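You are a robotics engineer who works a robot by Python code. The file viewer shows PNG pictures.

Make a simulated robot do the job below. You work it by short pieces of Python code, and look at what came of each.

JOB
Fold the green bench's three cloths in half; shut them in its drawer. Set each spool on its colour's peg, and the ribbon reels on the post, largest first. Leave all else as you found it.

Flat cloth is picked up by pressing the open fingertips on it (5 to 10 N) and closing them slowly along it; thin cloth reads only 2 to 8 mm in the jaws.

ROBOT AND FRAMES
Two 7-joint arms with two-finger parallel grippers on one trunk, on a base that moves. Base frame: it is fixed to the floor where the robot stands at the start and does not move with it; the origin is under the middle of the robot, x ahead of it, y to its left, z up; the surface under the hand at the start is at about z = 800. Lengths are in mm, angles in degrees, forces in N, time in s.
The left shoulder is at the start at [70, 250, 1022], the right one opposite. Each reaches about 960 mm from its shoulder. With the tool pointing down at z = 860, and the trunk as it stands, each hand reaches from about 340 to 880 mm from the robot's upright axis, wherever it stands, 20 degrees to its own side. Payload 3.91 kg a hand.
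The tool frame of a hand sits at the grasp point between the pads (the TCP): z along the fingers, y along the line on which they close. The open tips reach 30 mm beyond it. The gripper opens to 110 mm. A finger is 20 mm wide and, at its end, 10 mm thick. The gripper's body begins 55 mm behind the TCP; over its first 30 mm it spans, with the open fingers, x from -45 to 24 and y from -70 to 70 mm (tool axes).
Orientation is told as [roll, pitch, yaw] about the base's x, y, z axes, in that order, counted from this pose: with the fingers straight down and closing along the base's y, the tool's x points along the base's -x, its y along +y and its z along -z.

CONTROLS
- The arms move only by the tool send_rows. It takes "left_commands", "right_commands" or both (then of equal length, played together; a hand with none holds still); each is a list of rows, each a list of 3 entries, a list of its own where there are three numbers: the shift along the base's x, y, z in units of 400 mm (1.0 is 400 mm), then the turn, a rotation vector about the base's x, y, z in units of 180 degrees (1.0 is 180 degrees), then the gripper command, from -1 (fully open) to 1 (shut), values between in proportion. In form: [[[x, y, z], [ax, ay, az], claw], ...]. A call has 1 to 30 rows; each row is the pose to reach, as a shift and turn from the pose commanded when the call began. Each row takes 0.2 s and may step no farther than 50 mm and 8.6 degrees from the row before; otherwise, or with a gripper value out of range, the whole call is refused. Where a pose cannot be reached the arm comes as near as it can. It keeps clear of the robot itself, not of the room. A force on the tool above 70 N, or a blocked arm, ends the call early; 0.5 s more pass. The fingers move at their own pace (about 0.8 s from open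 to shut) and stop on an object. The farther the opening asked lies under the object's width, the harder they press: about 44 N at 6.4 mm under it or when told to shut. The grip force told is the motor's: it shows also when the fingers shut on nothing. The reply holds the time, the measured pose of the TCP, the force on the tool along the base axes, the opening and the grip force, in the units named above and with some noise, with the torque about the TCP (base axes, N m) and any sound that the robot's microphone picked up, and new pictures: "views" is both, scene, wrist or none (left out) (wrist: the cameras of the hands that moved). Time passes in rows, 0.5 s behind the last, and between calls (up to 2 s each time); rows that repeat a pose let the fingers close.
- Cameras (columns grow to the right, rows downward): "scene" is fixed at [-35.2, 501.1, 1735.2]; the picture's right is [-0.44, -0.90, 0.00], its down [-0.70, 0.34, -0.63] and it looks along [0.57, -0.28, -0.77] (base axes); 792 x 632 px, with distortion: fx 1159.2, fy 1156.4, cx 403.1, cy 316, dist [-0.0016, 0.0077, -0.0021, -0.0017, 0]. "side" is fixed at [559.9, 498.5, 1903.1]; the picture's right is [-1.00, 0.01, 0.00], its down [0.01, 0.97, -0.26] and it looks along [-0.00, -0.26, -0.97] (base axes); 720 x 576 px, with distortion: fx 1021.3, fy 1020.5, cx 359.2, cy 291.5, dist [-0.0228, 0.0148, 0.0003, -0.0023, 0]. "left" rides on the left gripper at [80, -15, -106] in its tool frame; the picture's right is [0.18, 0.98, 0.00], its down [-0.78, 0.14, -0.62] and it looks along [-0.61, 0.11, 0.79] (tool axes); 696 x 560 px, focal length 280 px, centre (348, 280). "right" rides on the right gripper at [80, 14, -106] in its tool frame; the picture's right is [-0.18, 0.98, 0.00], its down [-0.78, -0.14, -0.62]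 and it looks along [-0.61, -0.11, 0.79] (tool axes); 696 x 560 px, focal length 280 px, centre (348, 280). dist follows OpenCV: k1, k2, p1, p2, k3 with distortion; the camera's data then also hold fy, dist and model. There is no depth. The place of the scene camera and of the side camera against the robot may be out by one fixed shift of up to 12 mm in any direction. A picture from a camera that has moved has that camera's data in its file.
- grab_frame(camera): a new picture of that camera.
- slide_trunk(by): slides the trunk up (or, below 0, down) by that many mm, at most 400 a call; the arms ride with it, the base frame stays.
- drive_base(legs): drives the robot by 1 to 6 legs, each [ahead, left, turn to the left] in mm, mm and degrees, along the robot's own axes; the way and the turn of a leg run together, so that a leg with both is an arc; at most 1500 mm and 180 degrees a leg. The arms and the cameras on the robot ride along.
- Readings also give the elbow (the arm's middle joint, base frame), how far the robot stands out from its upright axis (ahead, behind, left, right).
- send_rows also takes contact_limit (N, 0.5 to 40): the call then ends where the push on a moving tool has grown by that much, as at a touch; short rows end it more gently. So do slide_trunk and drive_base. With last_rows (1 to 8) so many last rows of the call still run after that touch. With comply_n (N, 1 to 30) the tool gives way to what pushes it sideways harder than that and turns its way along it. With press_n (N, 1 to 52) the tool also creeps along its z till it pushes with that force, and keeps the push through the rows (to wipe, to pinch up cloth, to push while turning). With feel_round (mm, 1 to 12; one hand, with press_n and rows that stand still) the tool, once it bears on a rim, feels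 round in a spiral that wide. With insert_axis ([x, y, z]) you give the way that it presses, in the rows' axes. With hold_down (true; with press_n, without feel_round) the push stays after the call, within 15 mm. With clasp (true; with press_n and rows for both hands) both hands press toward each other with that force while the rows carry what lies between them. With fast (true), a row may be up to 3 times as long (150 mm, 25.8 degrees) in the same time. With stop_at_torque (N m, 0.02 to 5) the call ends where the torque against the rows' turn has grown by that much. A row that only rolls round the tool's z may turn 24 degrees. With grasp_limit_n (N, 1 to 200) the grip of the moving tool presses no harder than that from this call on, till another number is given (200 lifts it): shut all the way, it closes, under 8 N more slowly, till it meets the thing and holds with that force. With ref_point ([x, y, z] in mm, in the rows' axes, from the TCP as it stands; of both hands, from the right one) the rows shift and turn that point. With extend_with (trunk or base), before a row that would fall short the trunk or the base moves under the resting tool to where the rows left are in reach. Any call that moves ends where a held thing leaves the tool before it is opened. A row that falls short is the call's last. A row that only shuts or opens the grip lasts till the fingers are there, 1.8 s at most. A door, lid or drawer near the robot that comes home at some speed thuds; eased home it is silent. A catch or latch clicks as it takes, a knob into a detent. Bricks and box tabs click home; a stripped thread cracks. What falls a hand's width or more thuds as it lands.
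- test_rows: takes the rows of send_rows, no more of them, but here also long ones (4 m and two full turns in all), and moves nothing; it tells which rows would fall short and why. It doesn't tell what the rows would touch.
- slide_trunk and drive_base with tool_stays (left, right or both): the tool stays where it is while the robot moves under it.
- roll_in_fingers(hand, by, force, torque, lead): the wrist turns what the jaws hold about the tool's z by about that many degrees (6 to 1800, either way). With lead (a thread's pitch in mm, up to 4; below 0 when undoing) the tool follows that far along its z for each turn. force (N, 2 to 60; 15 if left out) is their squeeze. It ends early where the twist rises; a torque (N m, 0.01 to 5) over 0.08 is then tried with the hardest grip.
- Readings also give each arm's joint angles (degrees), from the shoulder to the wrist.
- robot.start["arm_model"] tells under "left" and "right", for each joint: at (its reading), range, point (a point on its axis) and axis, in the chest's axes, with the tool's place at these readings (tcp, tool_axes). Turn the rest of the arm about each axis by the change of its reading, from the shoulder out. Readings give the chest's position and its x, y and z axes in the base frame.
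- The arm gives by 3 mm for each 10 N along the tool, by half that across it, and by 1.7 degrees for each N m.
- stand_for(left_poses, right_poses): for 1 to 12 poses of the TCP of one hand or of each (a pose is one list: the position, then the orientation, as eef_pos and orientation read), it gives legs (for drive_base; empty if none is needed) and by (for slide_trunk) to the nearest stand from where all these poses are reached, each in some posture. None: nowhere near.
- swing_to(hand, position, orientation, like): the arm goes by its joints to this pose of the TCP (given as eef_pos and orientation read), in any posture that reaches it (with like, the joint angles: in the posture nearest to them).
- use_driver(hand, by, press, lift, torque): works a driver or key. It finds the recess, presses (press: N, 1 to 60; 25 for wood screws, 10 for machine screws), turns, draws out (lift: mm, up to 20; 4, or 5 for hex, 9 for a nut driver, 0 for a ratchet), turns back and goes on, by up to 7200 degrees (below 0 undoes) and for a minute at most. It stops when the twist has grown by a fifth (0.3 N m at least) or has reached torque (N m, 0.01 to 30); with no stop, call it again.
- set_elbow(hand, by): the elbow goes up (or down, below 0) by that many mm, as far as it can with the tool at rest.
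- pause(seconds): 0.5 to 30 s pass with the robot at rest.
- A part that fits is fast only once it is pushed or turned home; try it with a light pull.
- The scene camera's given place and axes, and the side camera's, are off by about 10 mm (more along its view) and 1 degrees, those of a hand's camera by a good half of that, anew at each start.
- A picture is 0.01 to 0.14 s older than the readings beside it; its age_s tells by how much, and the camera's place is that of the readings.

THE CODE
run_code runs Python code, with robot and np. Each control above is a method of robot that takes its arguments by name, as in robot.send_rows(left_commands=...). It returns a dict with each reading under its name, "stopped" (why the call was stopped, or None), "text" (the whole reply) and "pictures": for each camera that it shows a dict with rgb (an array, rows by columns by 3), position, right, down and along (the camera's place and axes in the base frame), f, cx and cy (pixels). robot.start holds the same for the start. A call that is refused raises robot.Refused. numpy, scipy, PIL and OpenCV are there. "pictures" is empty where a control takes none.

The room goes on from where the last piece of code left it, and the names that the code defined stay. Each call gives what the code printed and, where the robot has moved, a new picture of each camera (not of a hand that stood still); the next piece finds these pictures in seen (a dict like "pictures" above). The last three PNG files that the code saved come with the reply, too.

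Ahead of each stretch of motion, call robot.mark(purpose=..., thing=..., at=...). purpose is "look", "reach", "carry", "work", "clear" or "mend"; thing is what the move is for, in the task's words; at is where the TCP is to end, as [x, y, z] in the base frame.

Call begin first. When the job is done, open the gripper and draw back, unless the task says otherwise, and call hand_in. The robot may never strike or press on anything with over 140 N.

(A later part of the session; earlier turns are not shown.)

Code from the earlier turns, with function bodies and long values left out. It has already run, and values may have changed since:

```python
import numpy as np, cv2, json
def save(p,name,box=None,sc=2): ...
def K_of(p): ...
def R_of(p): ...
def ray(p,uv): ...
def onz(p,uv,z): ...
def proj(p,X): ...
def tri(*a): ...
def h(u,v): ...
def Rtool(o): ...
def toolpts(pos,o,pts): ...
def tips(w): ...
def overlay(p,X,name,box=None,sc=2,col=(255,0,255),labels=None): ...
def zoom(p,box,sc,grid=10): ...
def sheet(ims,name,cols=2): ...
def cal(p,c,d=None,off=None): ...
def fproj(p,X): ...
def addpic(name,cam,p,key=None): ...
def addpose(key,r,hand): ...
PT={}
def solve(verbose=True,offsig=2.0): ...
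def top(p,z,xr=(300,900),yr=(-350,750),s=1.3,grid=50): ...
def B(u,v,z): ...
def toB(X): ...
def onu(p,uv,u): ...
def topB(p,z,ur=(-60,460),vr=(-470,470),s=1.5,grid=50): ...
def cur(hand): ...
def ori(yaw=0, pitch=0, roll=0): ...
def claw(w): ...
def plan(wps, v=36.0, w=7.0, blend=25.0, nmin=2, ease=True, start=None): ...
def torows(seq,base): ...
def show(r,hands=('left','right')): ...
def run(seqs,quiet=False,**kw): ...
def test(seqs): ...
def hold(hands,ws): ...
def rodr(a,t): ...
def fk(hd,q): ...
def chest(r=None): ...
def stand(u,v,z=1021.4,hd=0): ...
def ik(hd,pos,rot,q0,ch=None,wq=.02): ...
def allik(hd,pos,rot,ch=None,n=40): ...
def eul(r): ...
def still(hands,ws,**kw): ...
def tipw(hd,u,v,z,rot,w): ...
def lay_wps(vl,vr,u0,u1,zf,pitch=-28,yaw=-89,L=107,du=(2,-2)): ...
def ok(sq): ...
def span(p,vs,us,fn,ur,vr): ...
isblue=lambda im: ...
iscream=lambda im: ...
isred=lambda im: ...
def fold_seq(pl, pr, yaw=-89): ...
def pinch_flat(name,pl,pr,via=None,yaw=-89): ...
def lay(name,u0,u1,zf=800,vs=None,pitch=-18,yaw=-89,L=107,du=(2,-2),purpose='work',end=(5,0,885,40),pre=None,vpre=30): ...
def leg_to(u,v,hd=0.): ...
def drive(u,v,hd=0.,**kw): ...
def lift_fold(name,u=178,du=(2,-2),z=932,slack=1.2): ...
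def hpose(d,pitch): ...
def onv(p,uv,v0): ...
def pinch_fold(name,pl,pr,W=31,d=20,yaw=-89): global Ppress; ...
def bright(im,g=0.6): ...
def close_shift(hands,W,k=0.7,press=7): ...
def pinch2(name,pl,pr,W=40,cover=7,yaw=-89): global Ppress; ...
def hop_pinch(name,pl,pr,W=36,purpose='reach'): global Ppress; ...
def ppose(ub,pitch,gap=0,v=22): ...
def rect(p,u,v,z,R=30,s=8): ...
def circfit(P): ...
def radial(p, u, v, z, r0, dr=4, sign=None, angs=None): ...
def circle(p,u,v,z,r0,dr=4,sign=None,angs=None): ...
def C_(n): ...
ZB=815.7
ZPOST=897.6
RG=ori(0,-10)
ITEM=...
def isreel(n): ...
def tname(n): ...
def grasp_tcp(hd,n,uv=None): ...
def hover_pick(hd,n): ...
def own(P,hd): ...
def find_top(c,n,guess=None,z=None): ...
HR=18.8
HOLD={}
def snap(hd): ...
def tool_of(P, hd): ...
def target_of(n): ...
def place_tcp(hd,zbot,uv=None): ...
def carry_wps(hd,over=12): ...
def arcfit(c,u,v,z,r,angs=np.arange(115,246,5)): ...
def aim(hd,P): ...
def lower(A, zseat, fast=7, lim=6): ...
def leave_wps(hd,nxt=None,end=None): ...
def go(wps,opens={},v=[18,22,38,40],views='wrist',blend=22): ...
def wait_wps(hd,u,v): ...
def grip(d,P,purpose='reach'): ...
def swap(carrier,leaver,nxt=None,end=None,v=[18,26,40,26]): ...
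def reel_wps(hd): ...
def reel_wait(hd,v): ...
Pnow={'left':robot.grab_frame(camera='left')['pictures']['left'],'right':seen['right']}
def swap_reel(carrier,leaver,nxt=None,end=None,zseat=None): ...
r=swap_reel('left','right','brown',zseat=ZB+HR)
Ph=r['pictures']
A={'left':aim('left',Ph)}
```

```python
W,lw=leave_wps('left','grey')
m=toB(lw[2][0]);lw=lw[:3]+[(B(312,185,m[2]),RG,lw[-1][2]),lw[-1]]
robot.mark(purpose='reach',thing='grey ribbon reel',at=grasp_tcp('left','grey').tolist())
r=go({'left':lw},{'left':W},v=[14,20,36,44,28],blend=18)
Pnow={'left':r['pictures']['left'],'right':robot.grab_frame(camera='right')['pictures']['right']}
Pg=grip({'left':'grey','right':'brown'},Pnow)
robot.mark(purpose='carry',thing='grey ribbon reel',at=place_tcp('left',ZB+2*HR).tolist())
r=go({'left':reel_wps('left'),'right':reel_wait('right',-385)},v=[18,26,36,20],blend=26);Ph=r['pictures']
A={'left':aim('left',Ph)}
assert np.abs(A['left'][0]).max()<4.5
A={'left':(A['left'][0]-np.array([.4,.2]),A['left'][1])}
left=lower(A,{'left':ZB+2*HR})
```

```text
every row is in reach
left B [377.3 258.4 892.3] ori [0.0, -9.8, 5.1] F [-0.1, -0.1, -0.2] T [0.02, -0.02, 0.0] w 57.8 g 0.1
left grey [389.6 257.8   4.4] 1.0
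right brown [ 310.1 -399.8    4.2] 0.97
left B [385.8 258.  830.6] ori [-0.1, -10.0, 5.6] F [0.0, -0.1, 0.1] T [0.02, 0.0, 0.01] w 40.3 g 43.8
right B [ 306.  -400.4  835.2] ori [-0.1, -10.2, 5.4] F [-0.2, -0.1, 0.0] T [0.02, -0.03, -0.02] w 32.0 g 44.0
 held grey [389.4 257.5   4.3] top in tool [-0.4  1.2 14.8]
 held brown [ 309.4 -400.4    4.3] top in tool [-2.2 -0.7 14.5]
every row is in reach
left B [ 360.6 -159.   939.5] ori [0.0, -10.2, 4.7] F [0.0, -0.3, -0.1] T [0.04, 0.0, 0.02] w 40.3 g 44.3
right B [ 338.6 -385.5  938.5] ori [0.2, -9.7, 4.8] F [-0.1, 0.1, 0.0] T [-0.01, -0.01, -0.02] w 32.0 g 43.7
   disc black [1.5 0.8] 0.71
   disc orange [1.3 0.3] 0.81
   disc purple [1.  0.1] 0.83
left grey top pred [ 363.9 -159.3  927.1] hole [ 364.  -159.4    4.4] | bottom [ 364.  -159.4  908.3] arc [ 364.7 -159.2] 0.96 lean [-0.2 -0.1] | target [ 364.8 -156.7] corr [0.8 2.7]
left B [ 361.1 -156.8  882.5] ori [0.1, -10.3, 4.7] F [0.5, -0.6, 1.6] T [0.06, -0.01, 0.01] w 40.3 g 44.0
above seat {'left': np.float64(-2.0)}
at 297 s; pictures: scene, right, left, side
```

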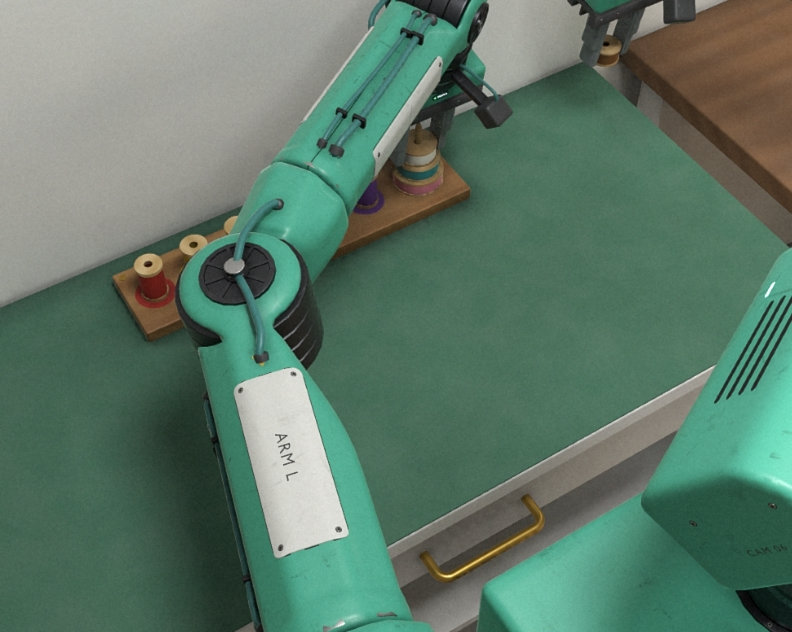

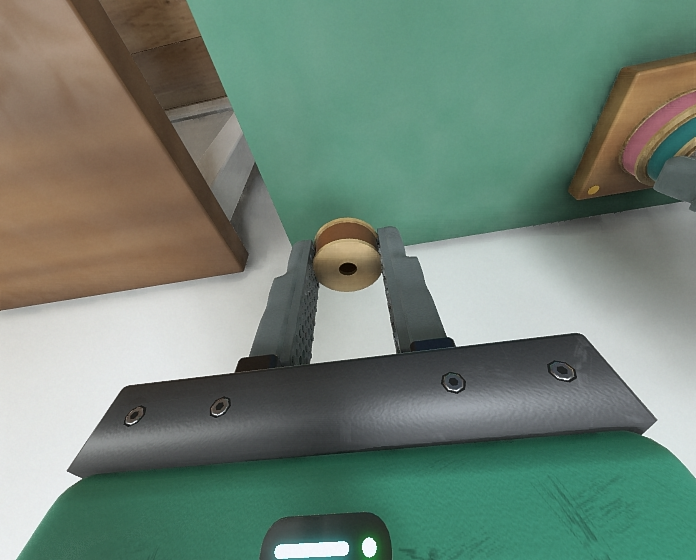

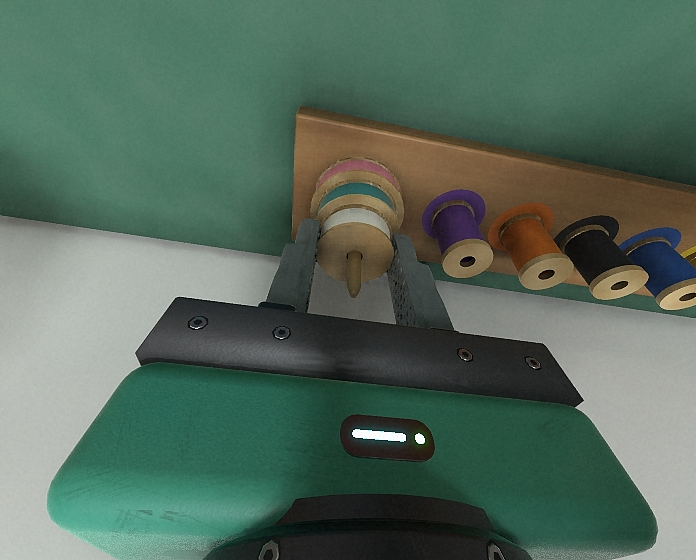

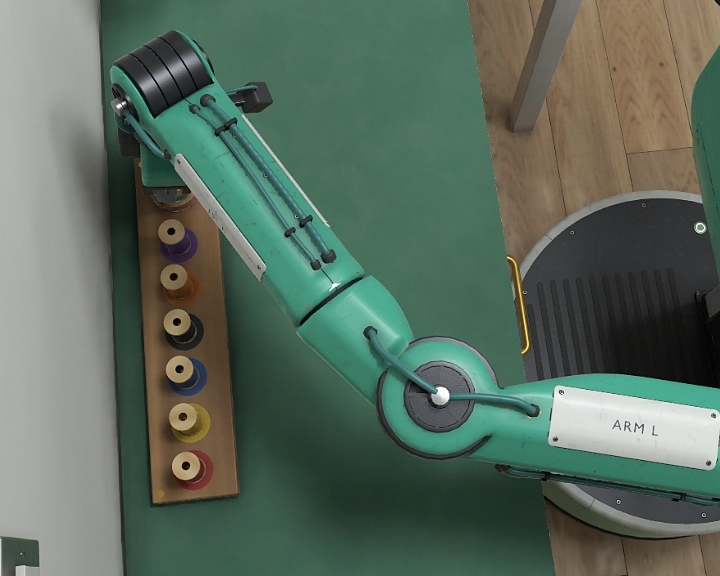

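```python
print(HOLD)
for hd in ['left','right']:
    try:
        c=cur(hd); print(hd, c, toB(c[0]))
    except Exception as e: print(e)
```

```text
{'left': {'n': 'grey', 'top': array([-0.4,  1.2, 14.8]), 'ax': array([-0.2, -0. , -1. ]), 'h': 18.8}, 'right': {'n': 'brown', 'top': array([-2.2, -0.7, 14.5]), 'ax': array([-0.2, -0. , -1. ]), 'h': 18.8}}
left (array([764.8,  64.3, 882.5]), Rotation.from_matrix(array([[ 1. , -0.1, -0.2],
                            [ 0.1,  1. , -0. ],
                            [ 0.2,  0. ,  1. ]]))) [ 361.1 -156.8  882.5]
right (array([ 763. , -165.7,  938.6]), Rotation.from_matrix(array([[ 1. , -0.1, -0.2],
                            [ 0.1,  1. , -0. ],
                            [ 0.2,  0. ,  1. ]]))) [ 338.6 -385.7  938.6]
at 297 s; pictures: none, as the robot has not moved
```

```python
r=swap_reel('right','left',end=(B(200,200,940),RG,60),zseat=ZB+3*18); Ph=r['pictures']; A={'right':aim('right',Ph)}
print(A)
```

```text
every row is in reach
right B [ 358.6 -155.9  945.4] ori [0.0, -10.0, 5.3] F [-0.3, -0.1, 0.0] T [0.02, -0.04, -0.01] w 32.0 g 44.4
left B [200.4 201.  939.5] ori [0.1, -10.0, 5.4] F [0.0, -0.3, -0.1] T [0.05, -0.02, 0.01] w 58.4 g 0.0
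   disc black [0.8 1.2] 0.69
   disc orange [0.7 1.2] 0.79
   disc purple [0.7 1.2] 0.89
right brown top pred [ 362.4 -156.1  928.2] hole [ 362.4 -156.1    4.3] | bottom [ 362.4 -156.1  909.4] arc [ 363.4 -156.3] 0.96 lean [ 0.2 -0.1] | target [ 364.4 -155.7] corr [2.1 0.4]
{'right': (array([2.1, 0.4]), np.float64(909.3974594913602))}
at 303 s; pictures: scene, right, left, side
```

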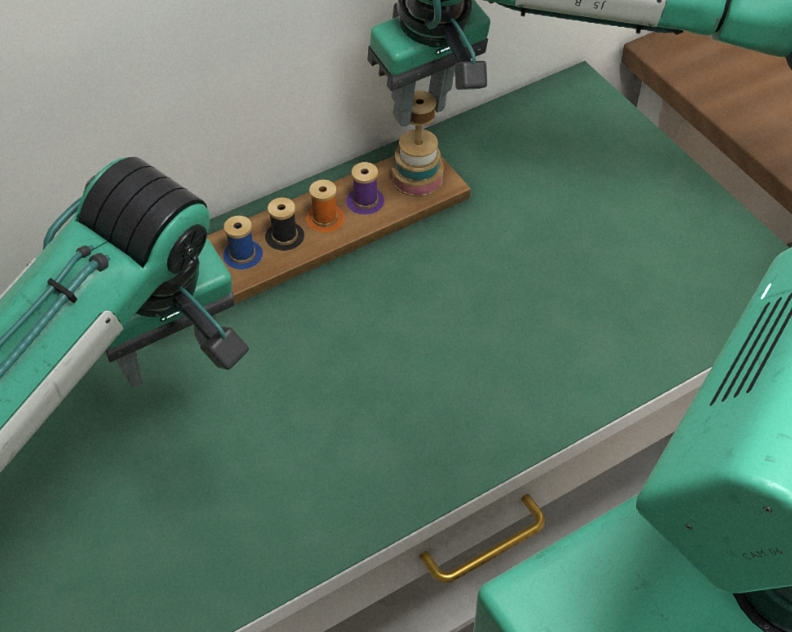

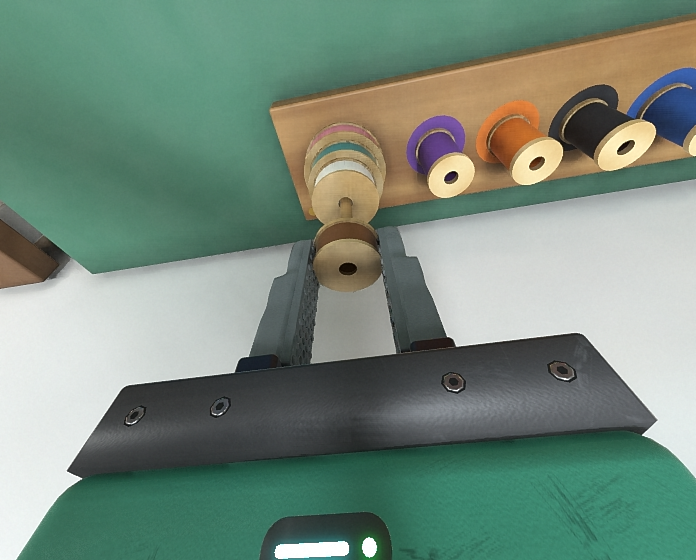

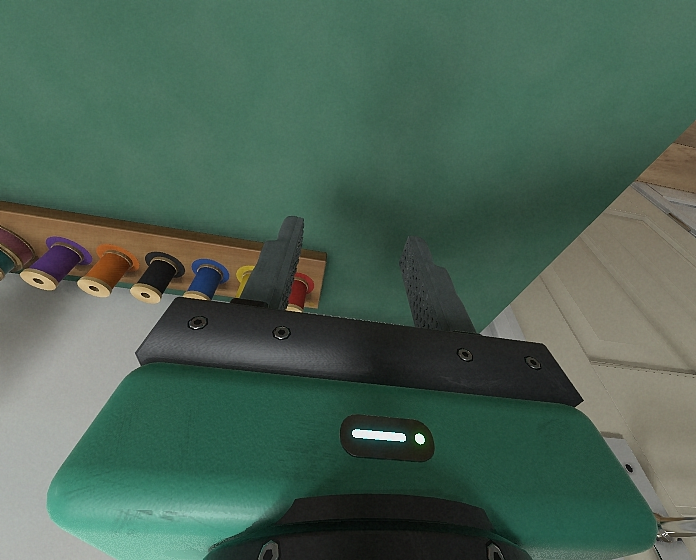

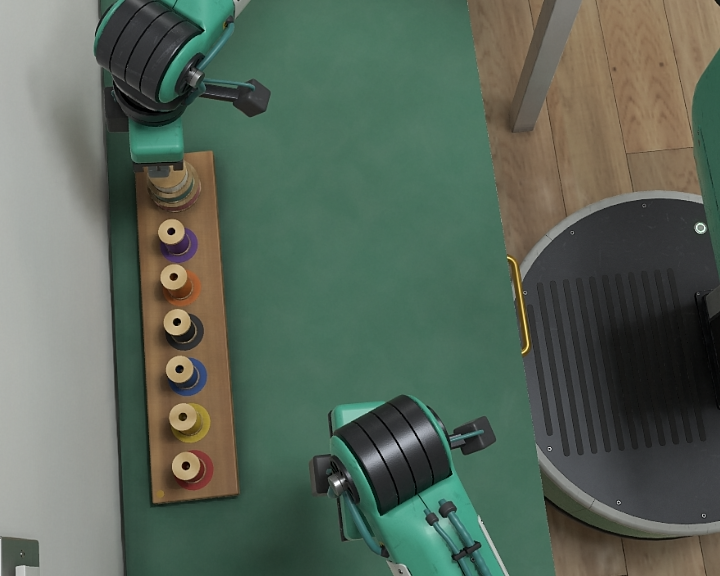

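```python
A={'right':(np.array([1.6,0.4]),A['right'][1])}
robot.mark(purpose='carry',thing=tname('brown'),at=place_tcp('right',ZB+3*18).tolist())
left=lower(A,{'right':ZB+3*18})
```

```text
right B [ 360.  -154.9  905.3] ori [0.1, -10.1, 5.4] F [-0.7, 0.2, 5.3] T [0.01, 0.05, -0.01] w 32.0 g 43.6
above seat {'right': np.float64(-0.4)}
at 305 s; pictures: scene, right, side
```

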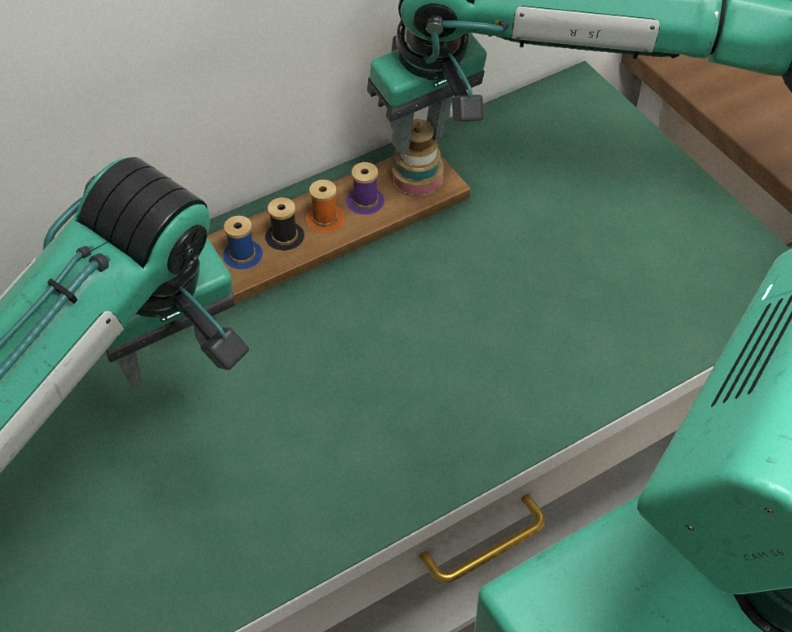

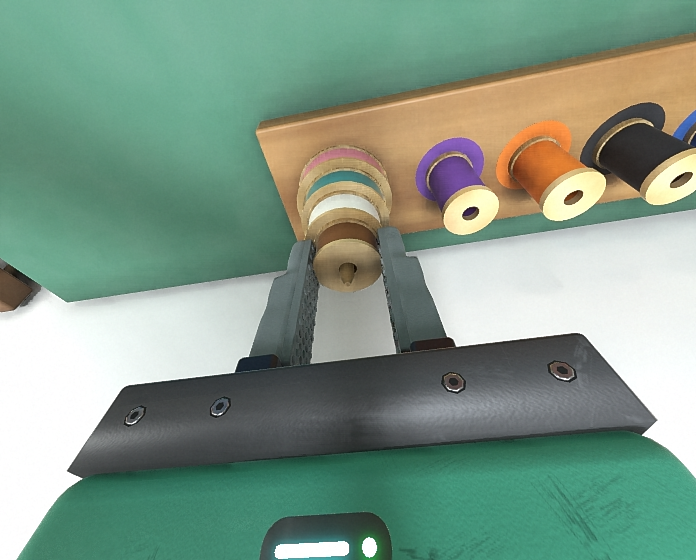

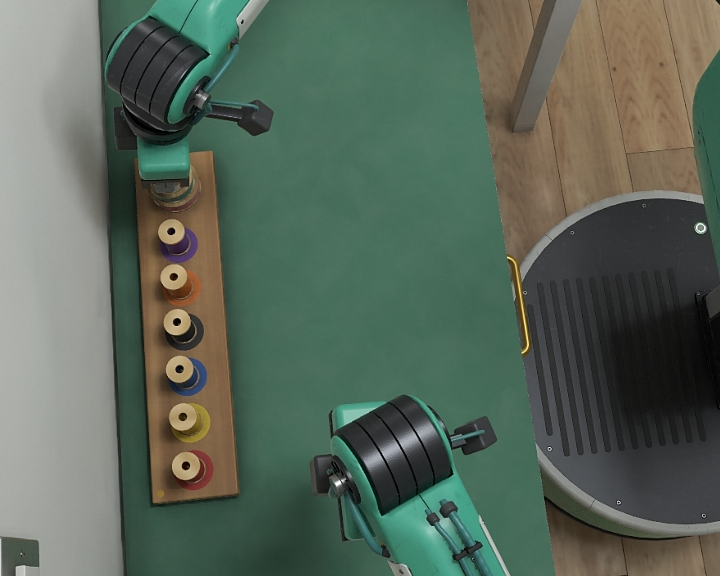

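```python
W=2*ITEM['brown'][1]+9
b=toB(cur('right')[0])
endp=B(200,-240,960)
lw=[(B(b[0]-4,b[1],b[2]+30),RG,W),(B(b[0]-50,b[1]-10,b[2]+52),RG,W+10),(endp,RG,60)]
robot.mark(purpose='clear',thing=tname('brown'),at=endp.tolist())
r=go({'right':lw},{'right':W},v=[14,22,34],blend=18)
print(r['text'][:1200])
```

```text
every row is in reach
right B [ 200.7 -240.7  957.2] ori [-0.4, -10.1, 5.0] F [0.0, 0.2, 0.2] T [-0.02, 0.01, -0.02] w 58.7 g 0.1
clock: 308.5
left_eef_pos: [572.9, 405.9, 939.4]
left_orientation: [0.1, -10.0, 5.4]
left_ft_force: [0.1, -0.2, -0.3]
left_wrist_torque: [0.03, 0.0, 0.01]
left_gripper_width: 58.4
left_finger_force: 0.0
left_joint angles: [89.8, 46.9, -74.2, 114.6, 86.9, -100.5, 66.8]
left_elbow: [358.9, 714.0, 1036.1]
right_eef_pos: [612.6, -33.7, 957.2]
right_orientation: [-0.4, -10.1, 5.0]
right_ft_force: [0.0, 0.2, 0.2]
right_wrist_torque: [-0.02, 0.01, -0.02]
right_gripper_width: 58.7
right_finger_force: 0.1
right_joint angles: [104.5, 52.1, -89.6, 114.2, -86.4, 92.6, -117.9]
right_elbow: [417.9, -368.0, 1096.1]
right joints allow a turn about the tool's z of: [290.0, -50.0]
trunk travel left (down, up): [-466.0, 474.0]
robot x, y, heading: [47.2, 156.7, 4.9]
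stands out: [580.0, 290.0, 610.0, 620.0]
chest position: [52.6, 155.7, 1030.7]
chest axes: [[0.9962, 0.0871, -0.0038], [-0.0871, 0.9962, 0.0], [0.0038, 0.0003, 1.0]]
at 309 s; pictures: scene, right, side
```

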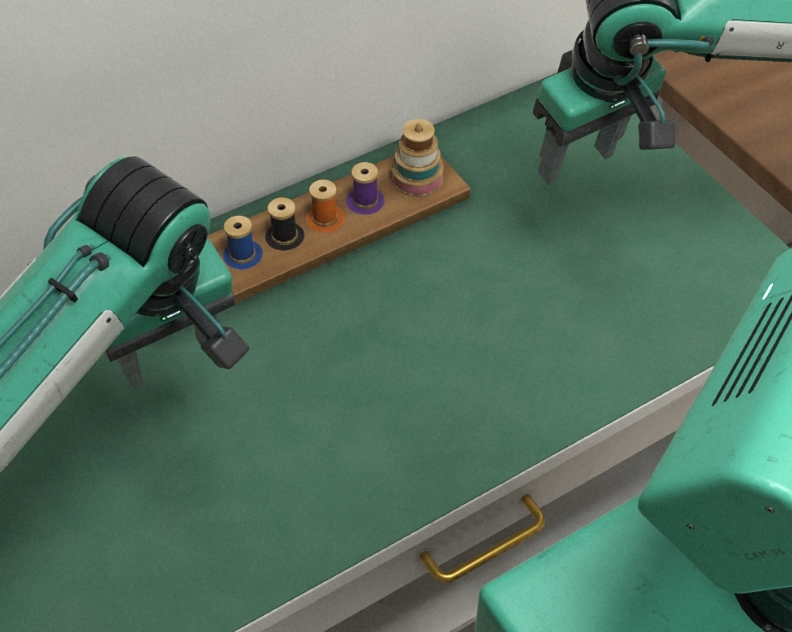

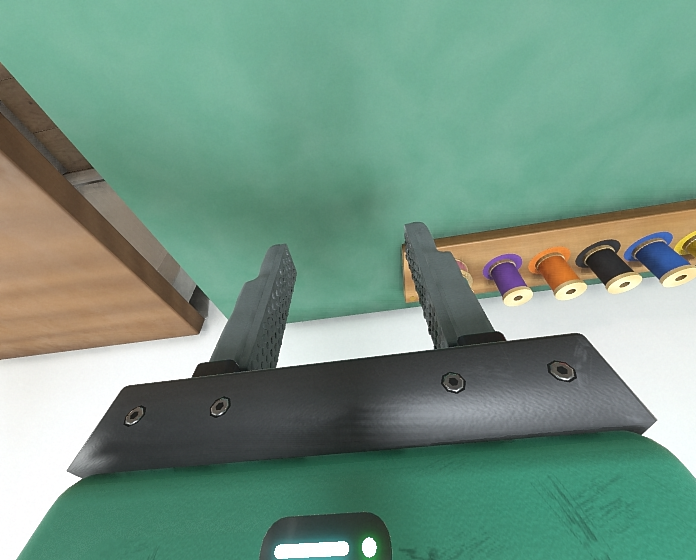

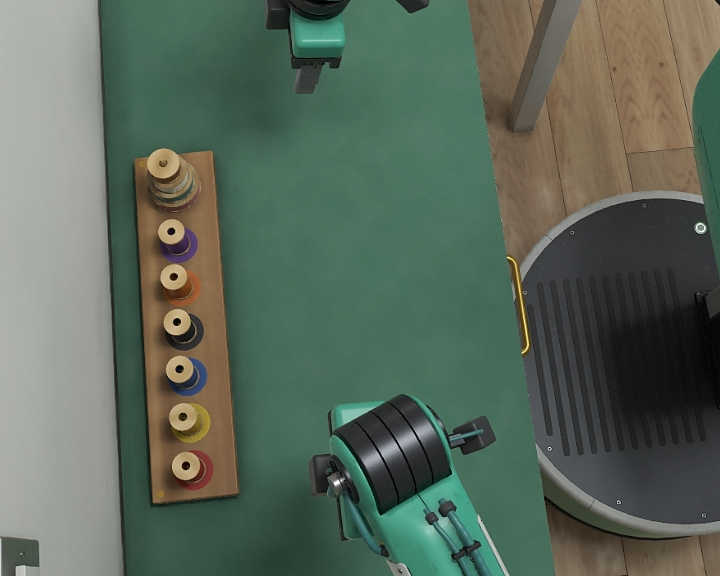

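```python
from PIL import Image
import cv2
sc=robot.grab_frame(camera='scene')['pictures']['scene']['rgb']
sd=robot.grab_frame(camera='side')['pictures']['side']['rgb']
a=cv2.resize(np.asarray(sc)[100:310,200:490],None,fx=4,fy=4,interpolation=cv2.INTER_CUBIC)
Image.fromarray(a).save('fin_rack.png')
s0=np.asarray(robot.start['pictures']['scene']['rgb']);s1=np.asarray(robot.start['pictures']['side']['rgb'])
Image.fromarray(np.hstack([s0,np.asarray(sc)])).save('fin_scene.png')
Image.fromarray(np.hstack([s1,np.asarray(sd)])).save('fin_side.png')
```

```text
at 309 s; pictures: fin_rack.png, fin_scene.png, fin_side.png
```

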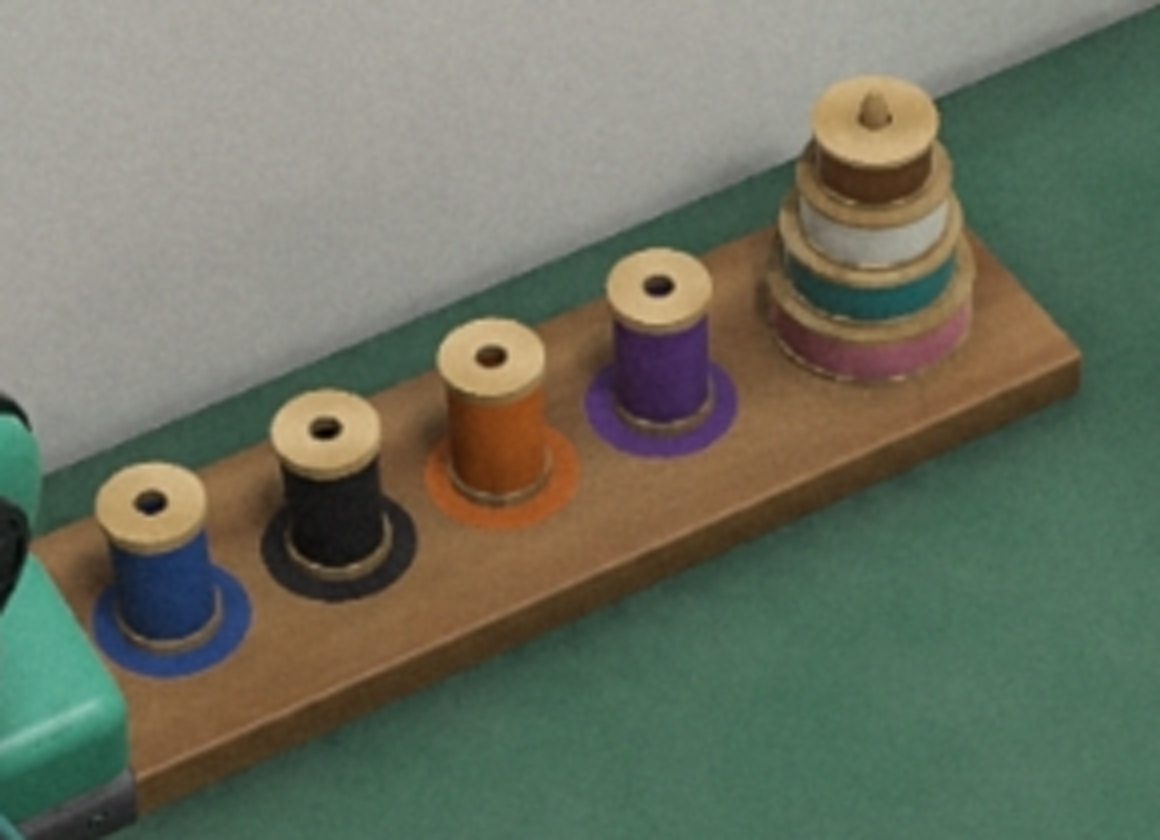

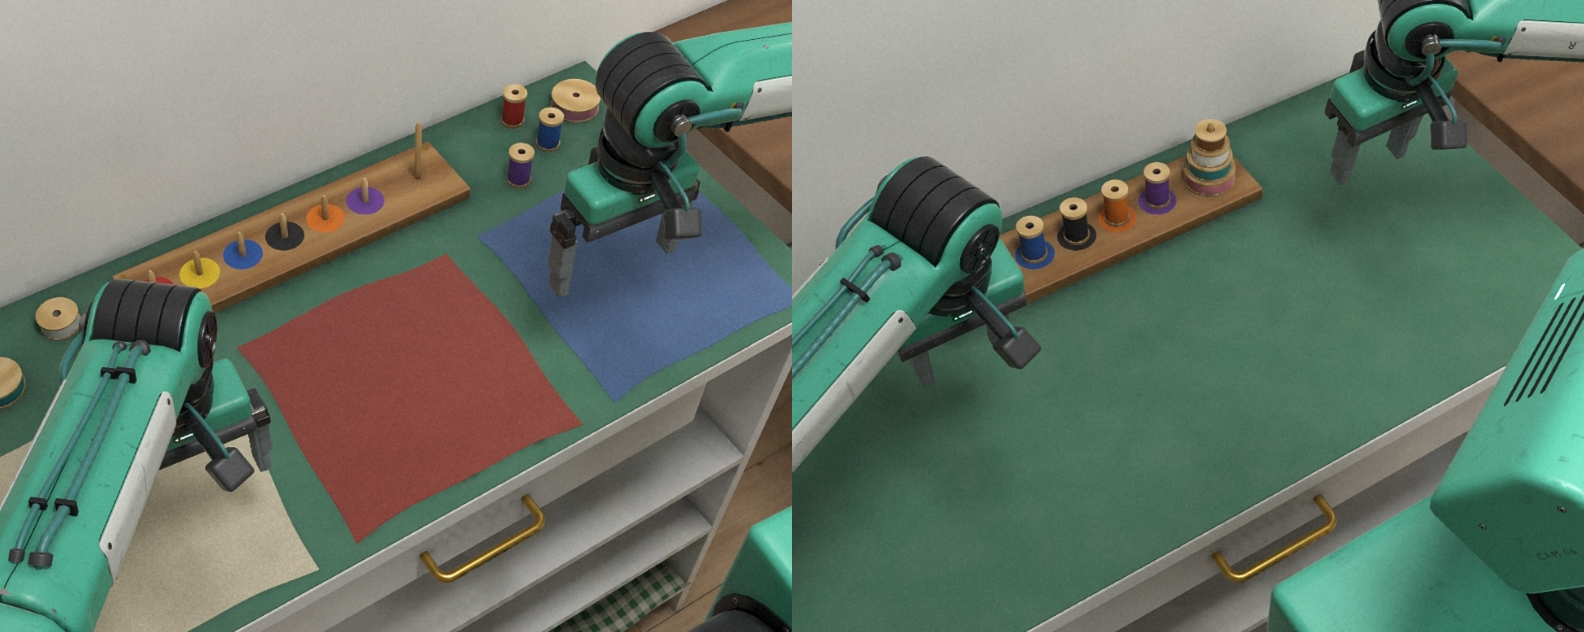

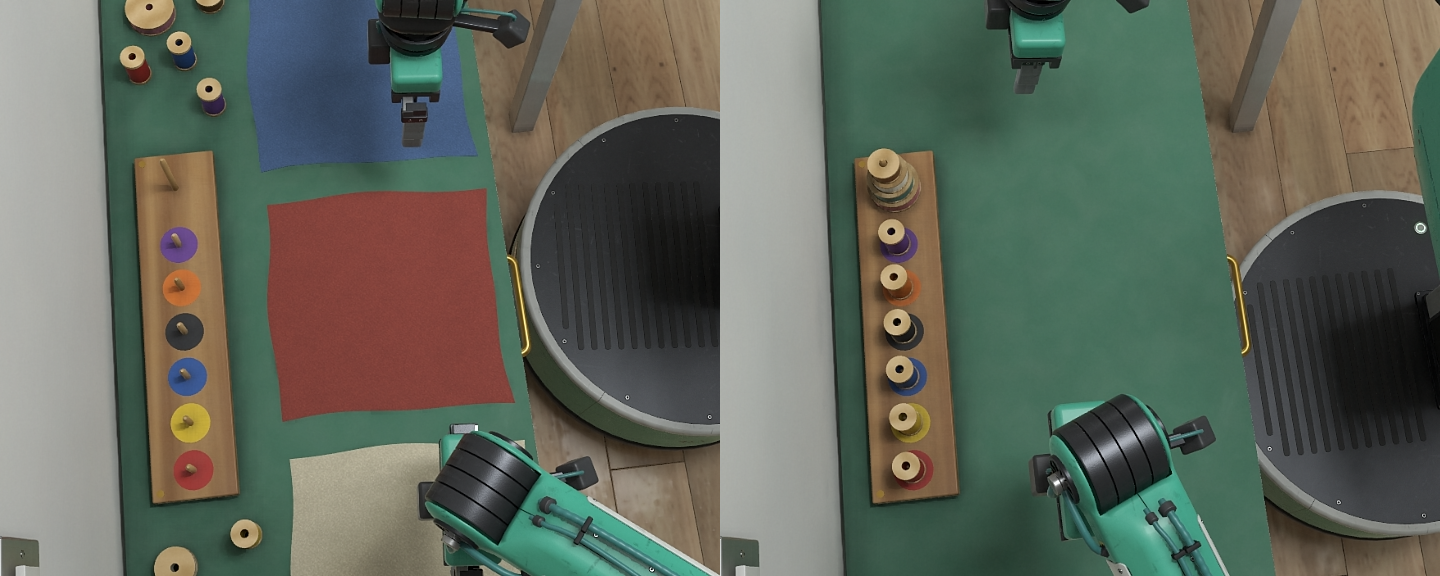

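Request:
hand_in()

```text
Handed in.
```

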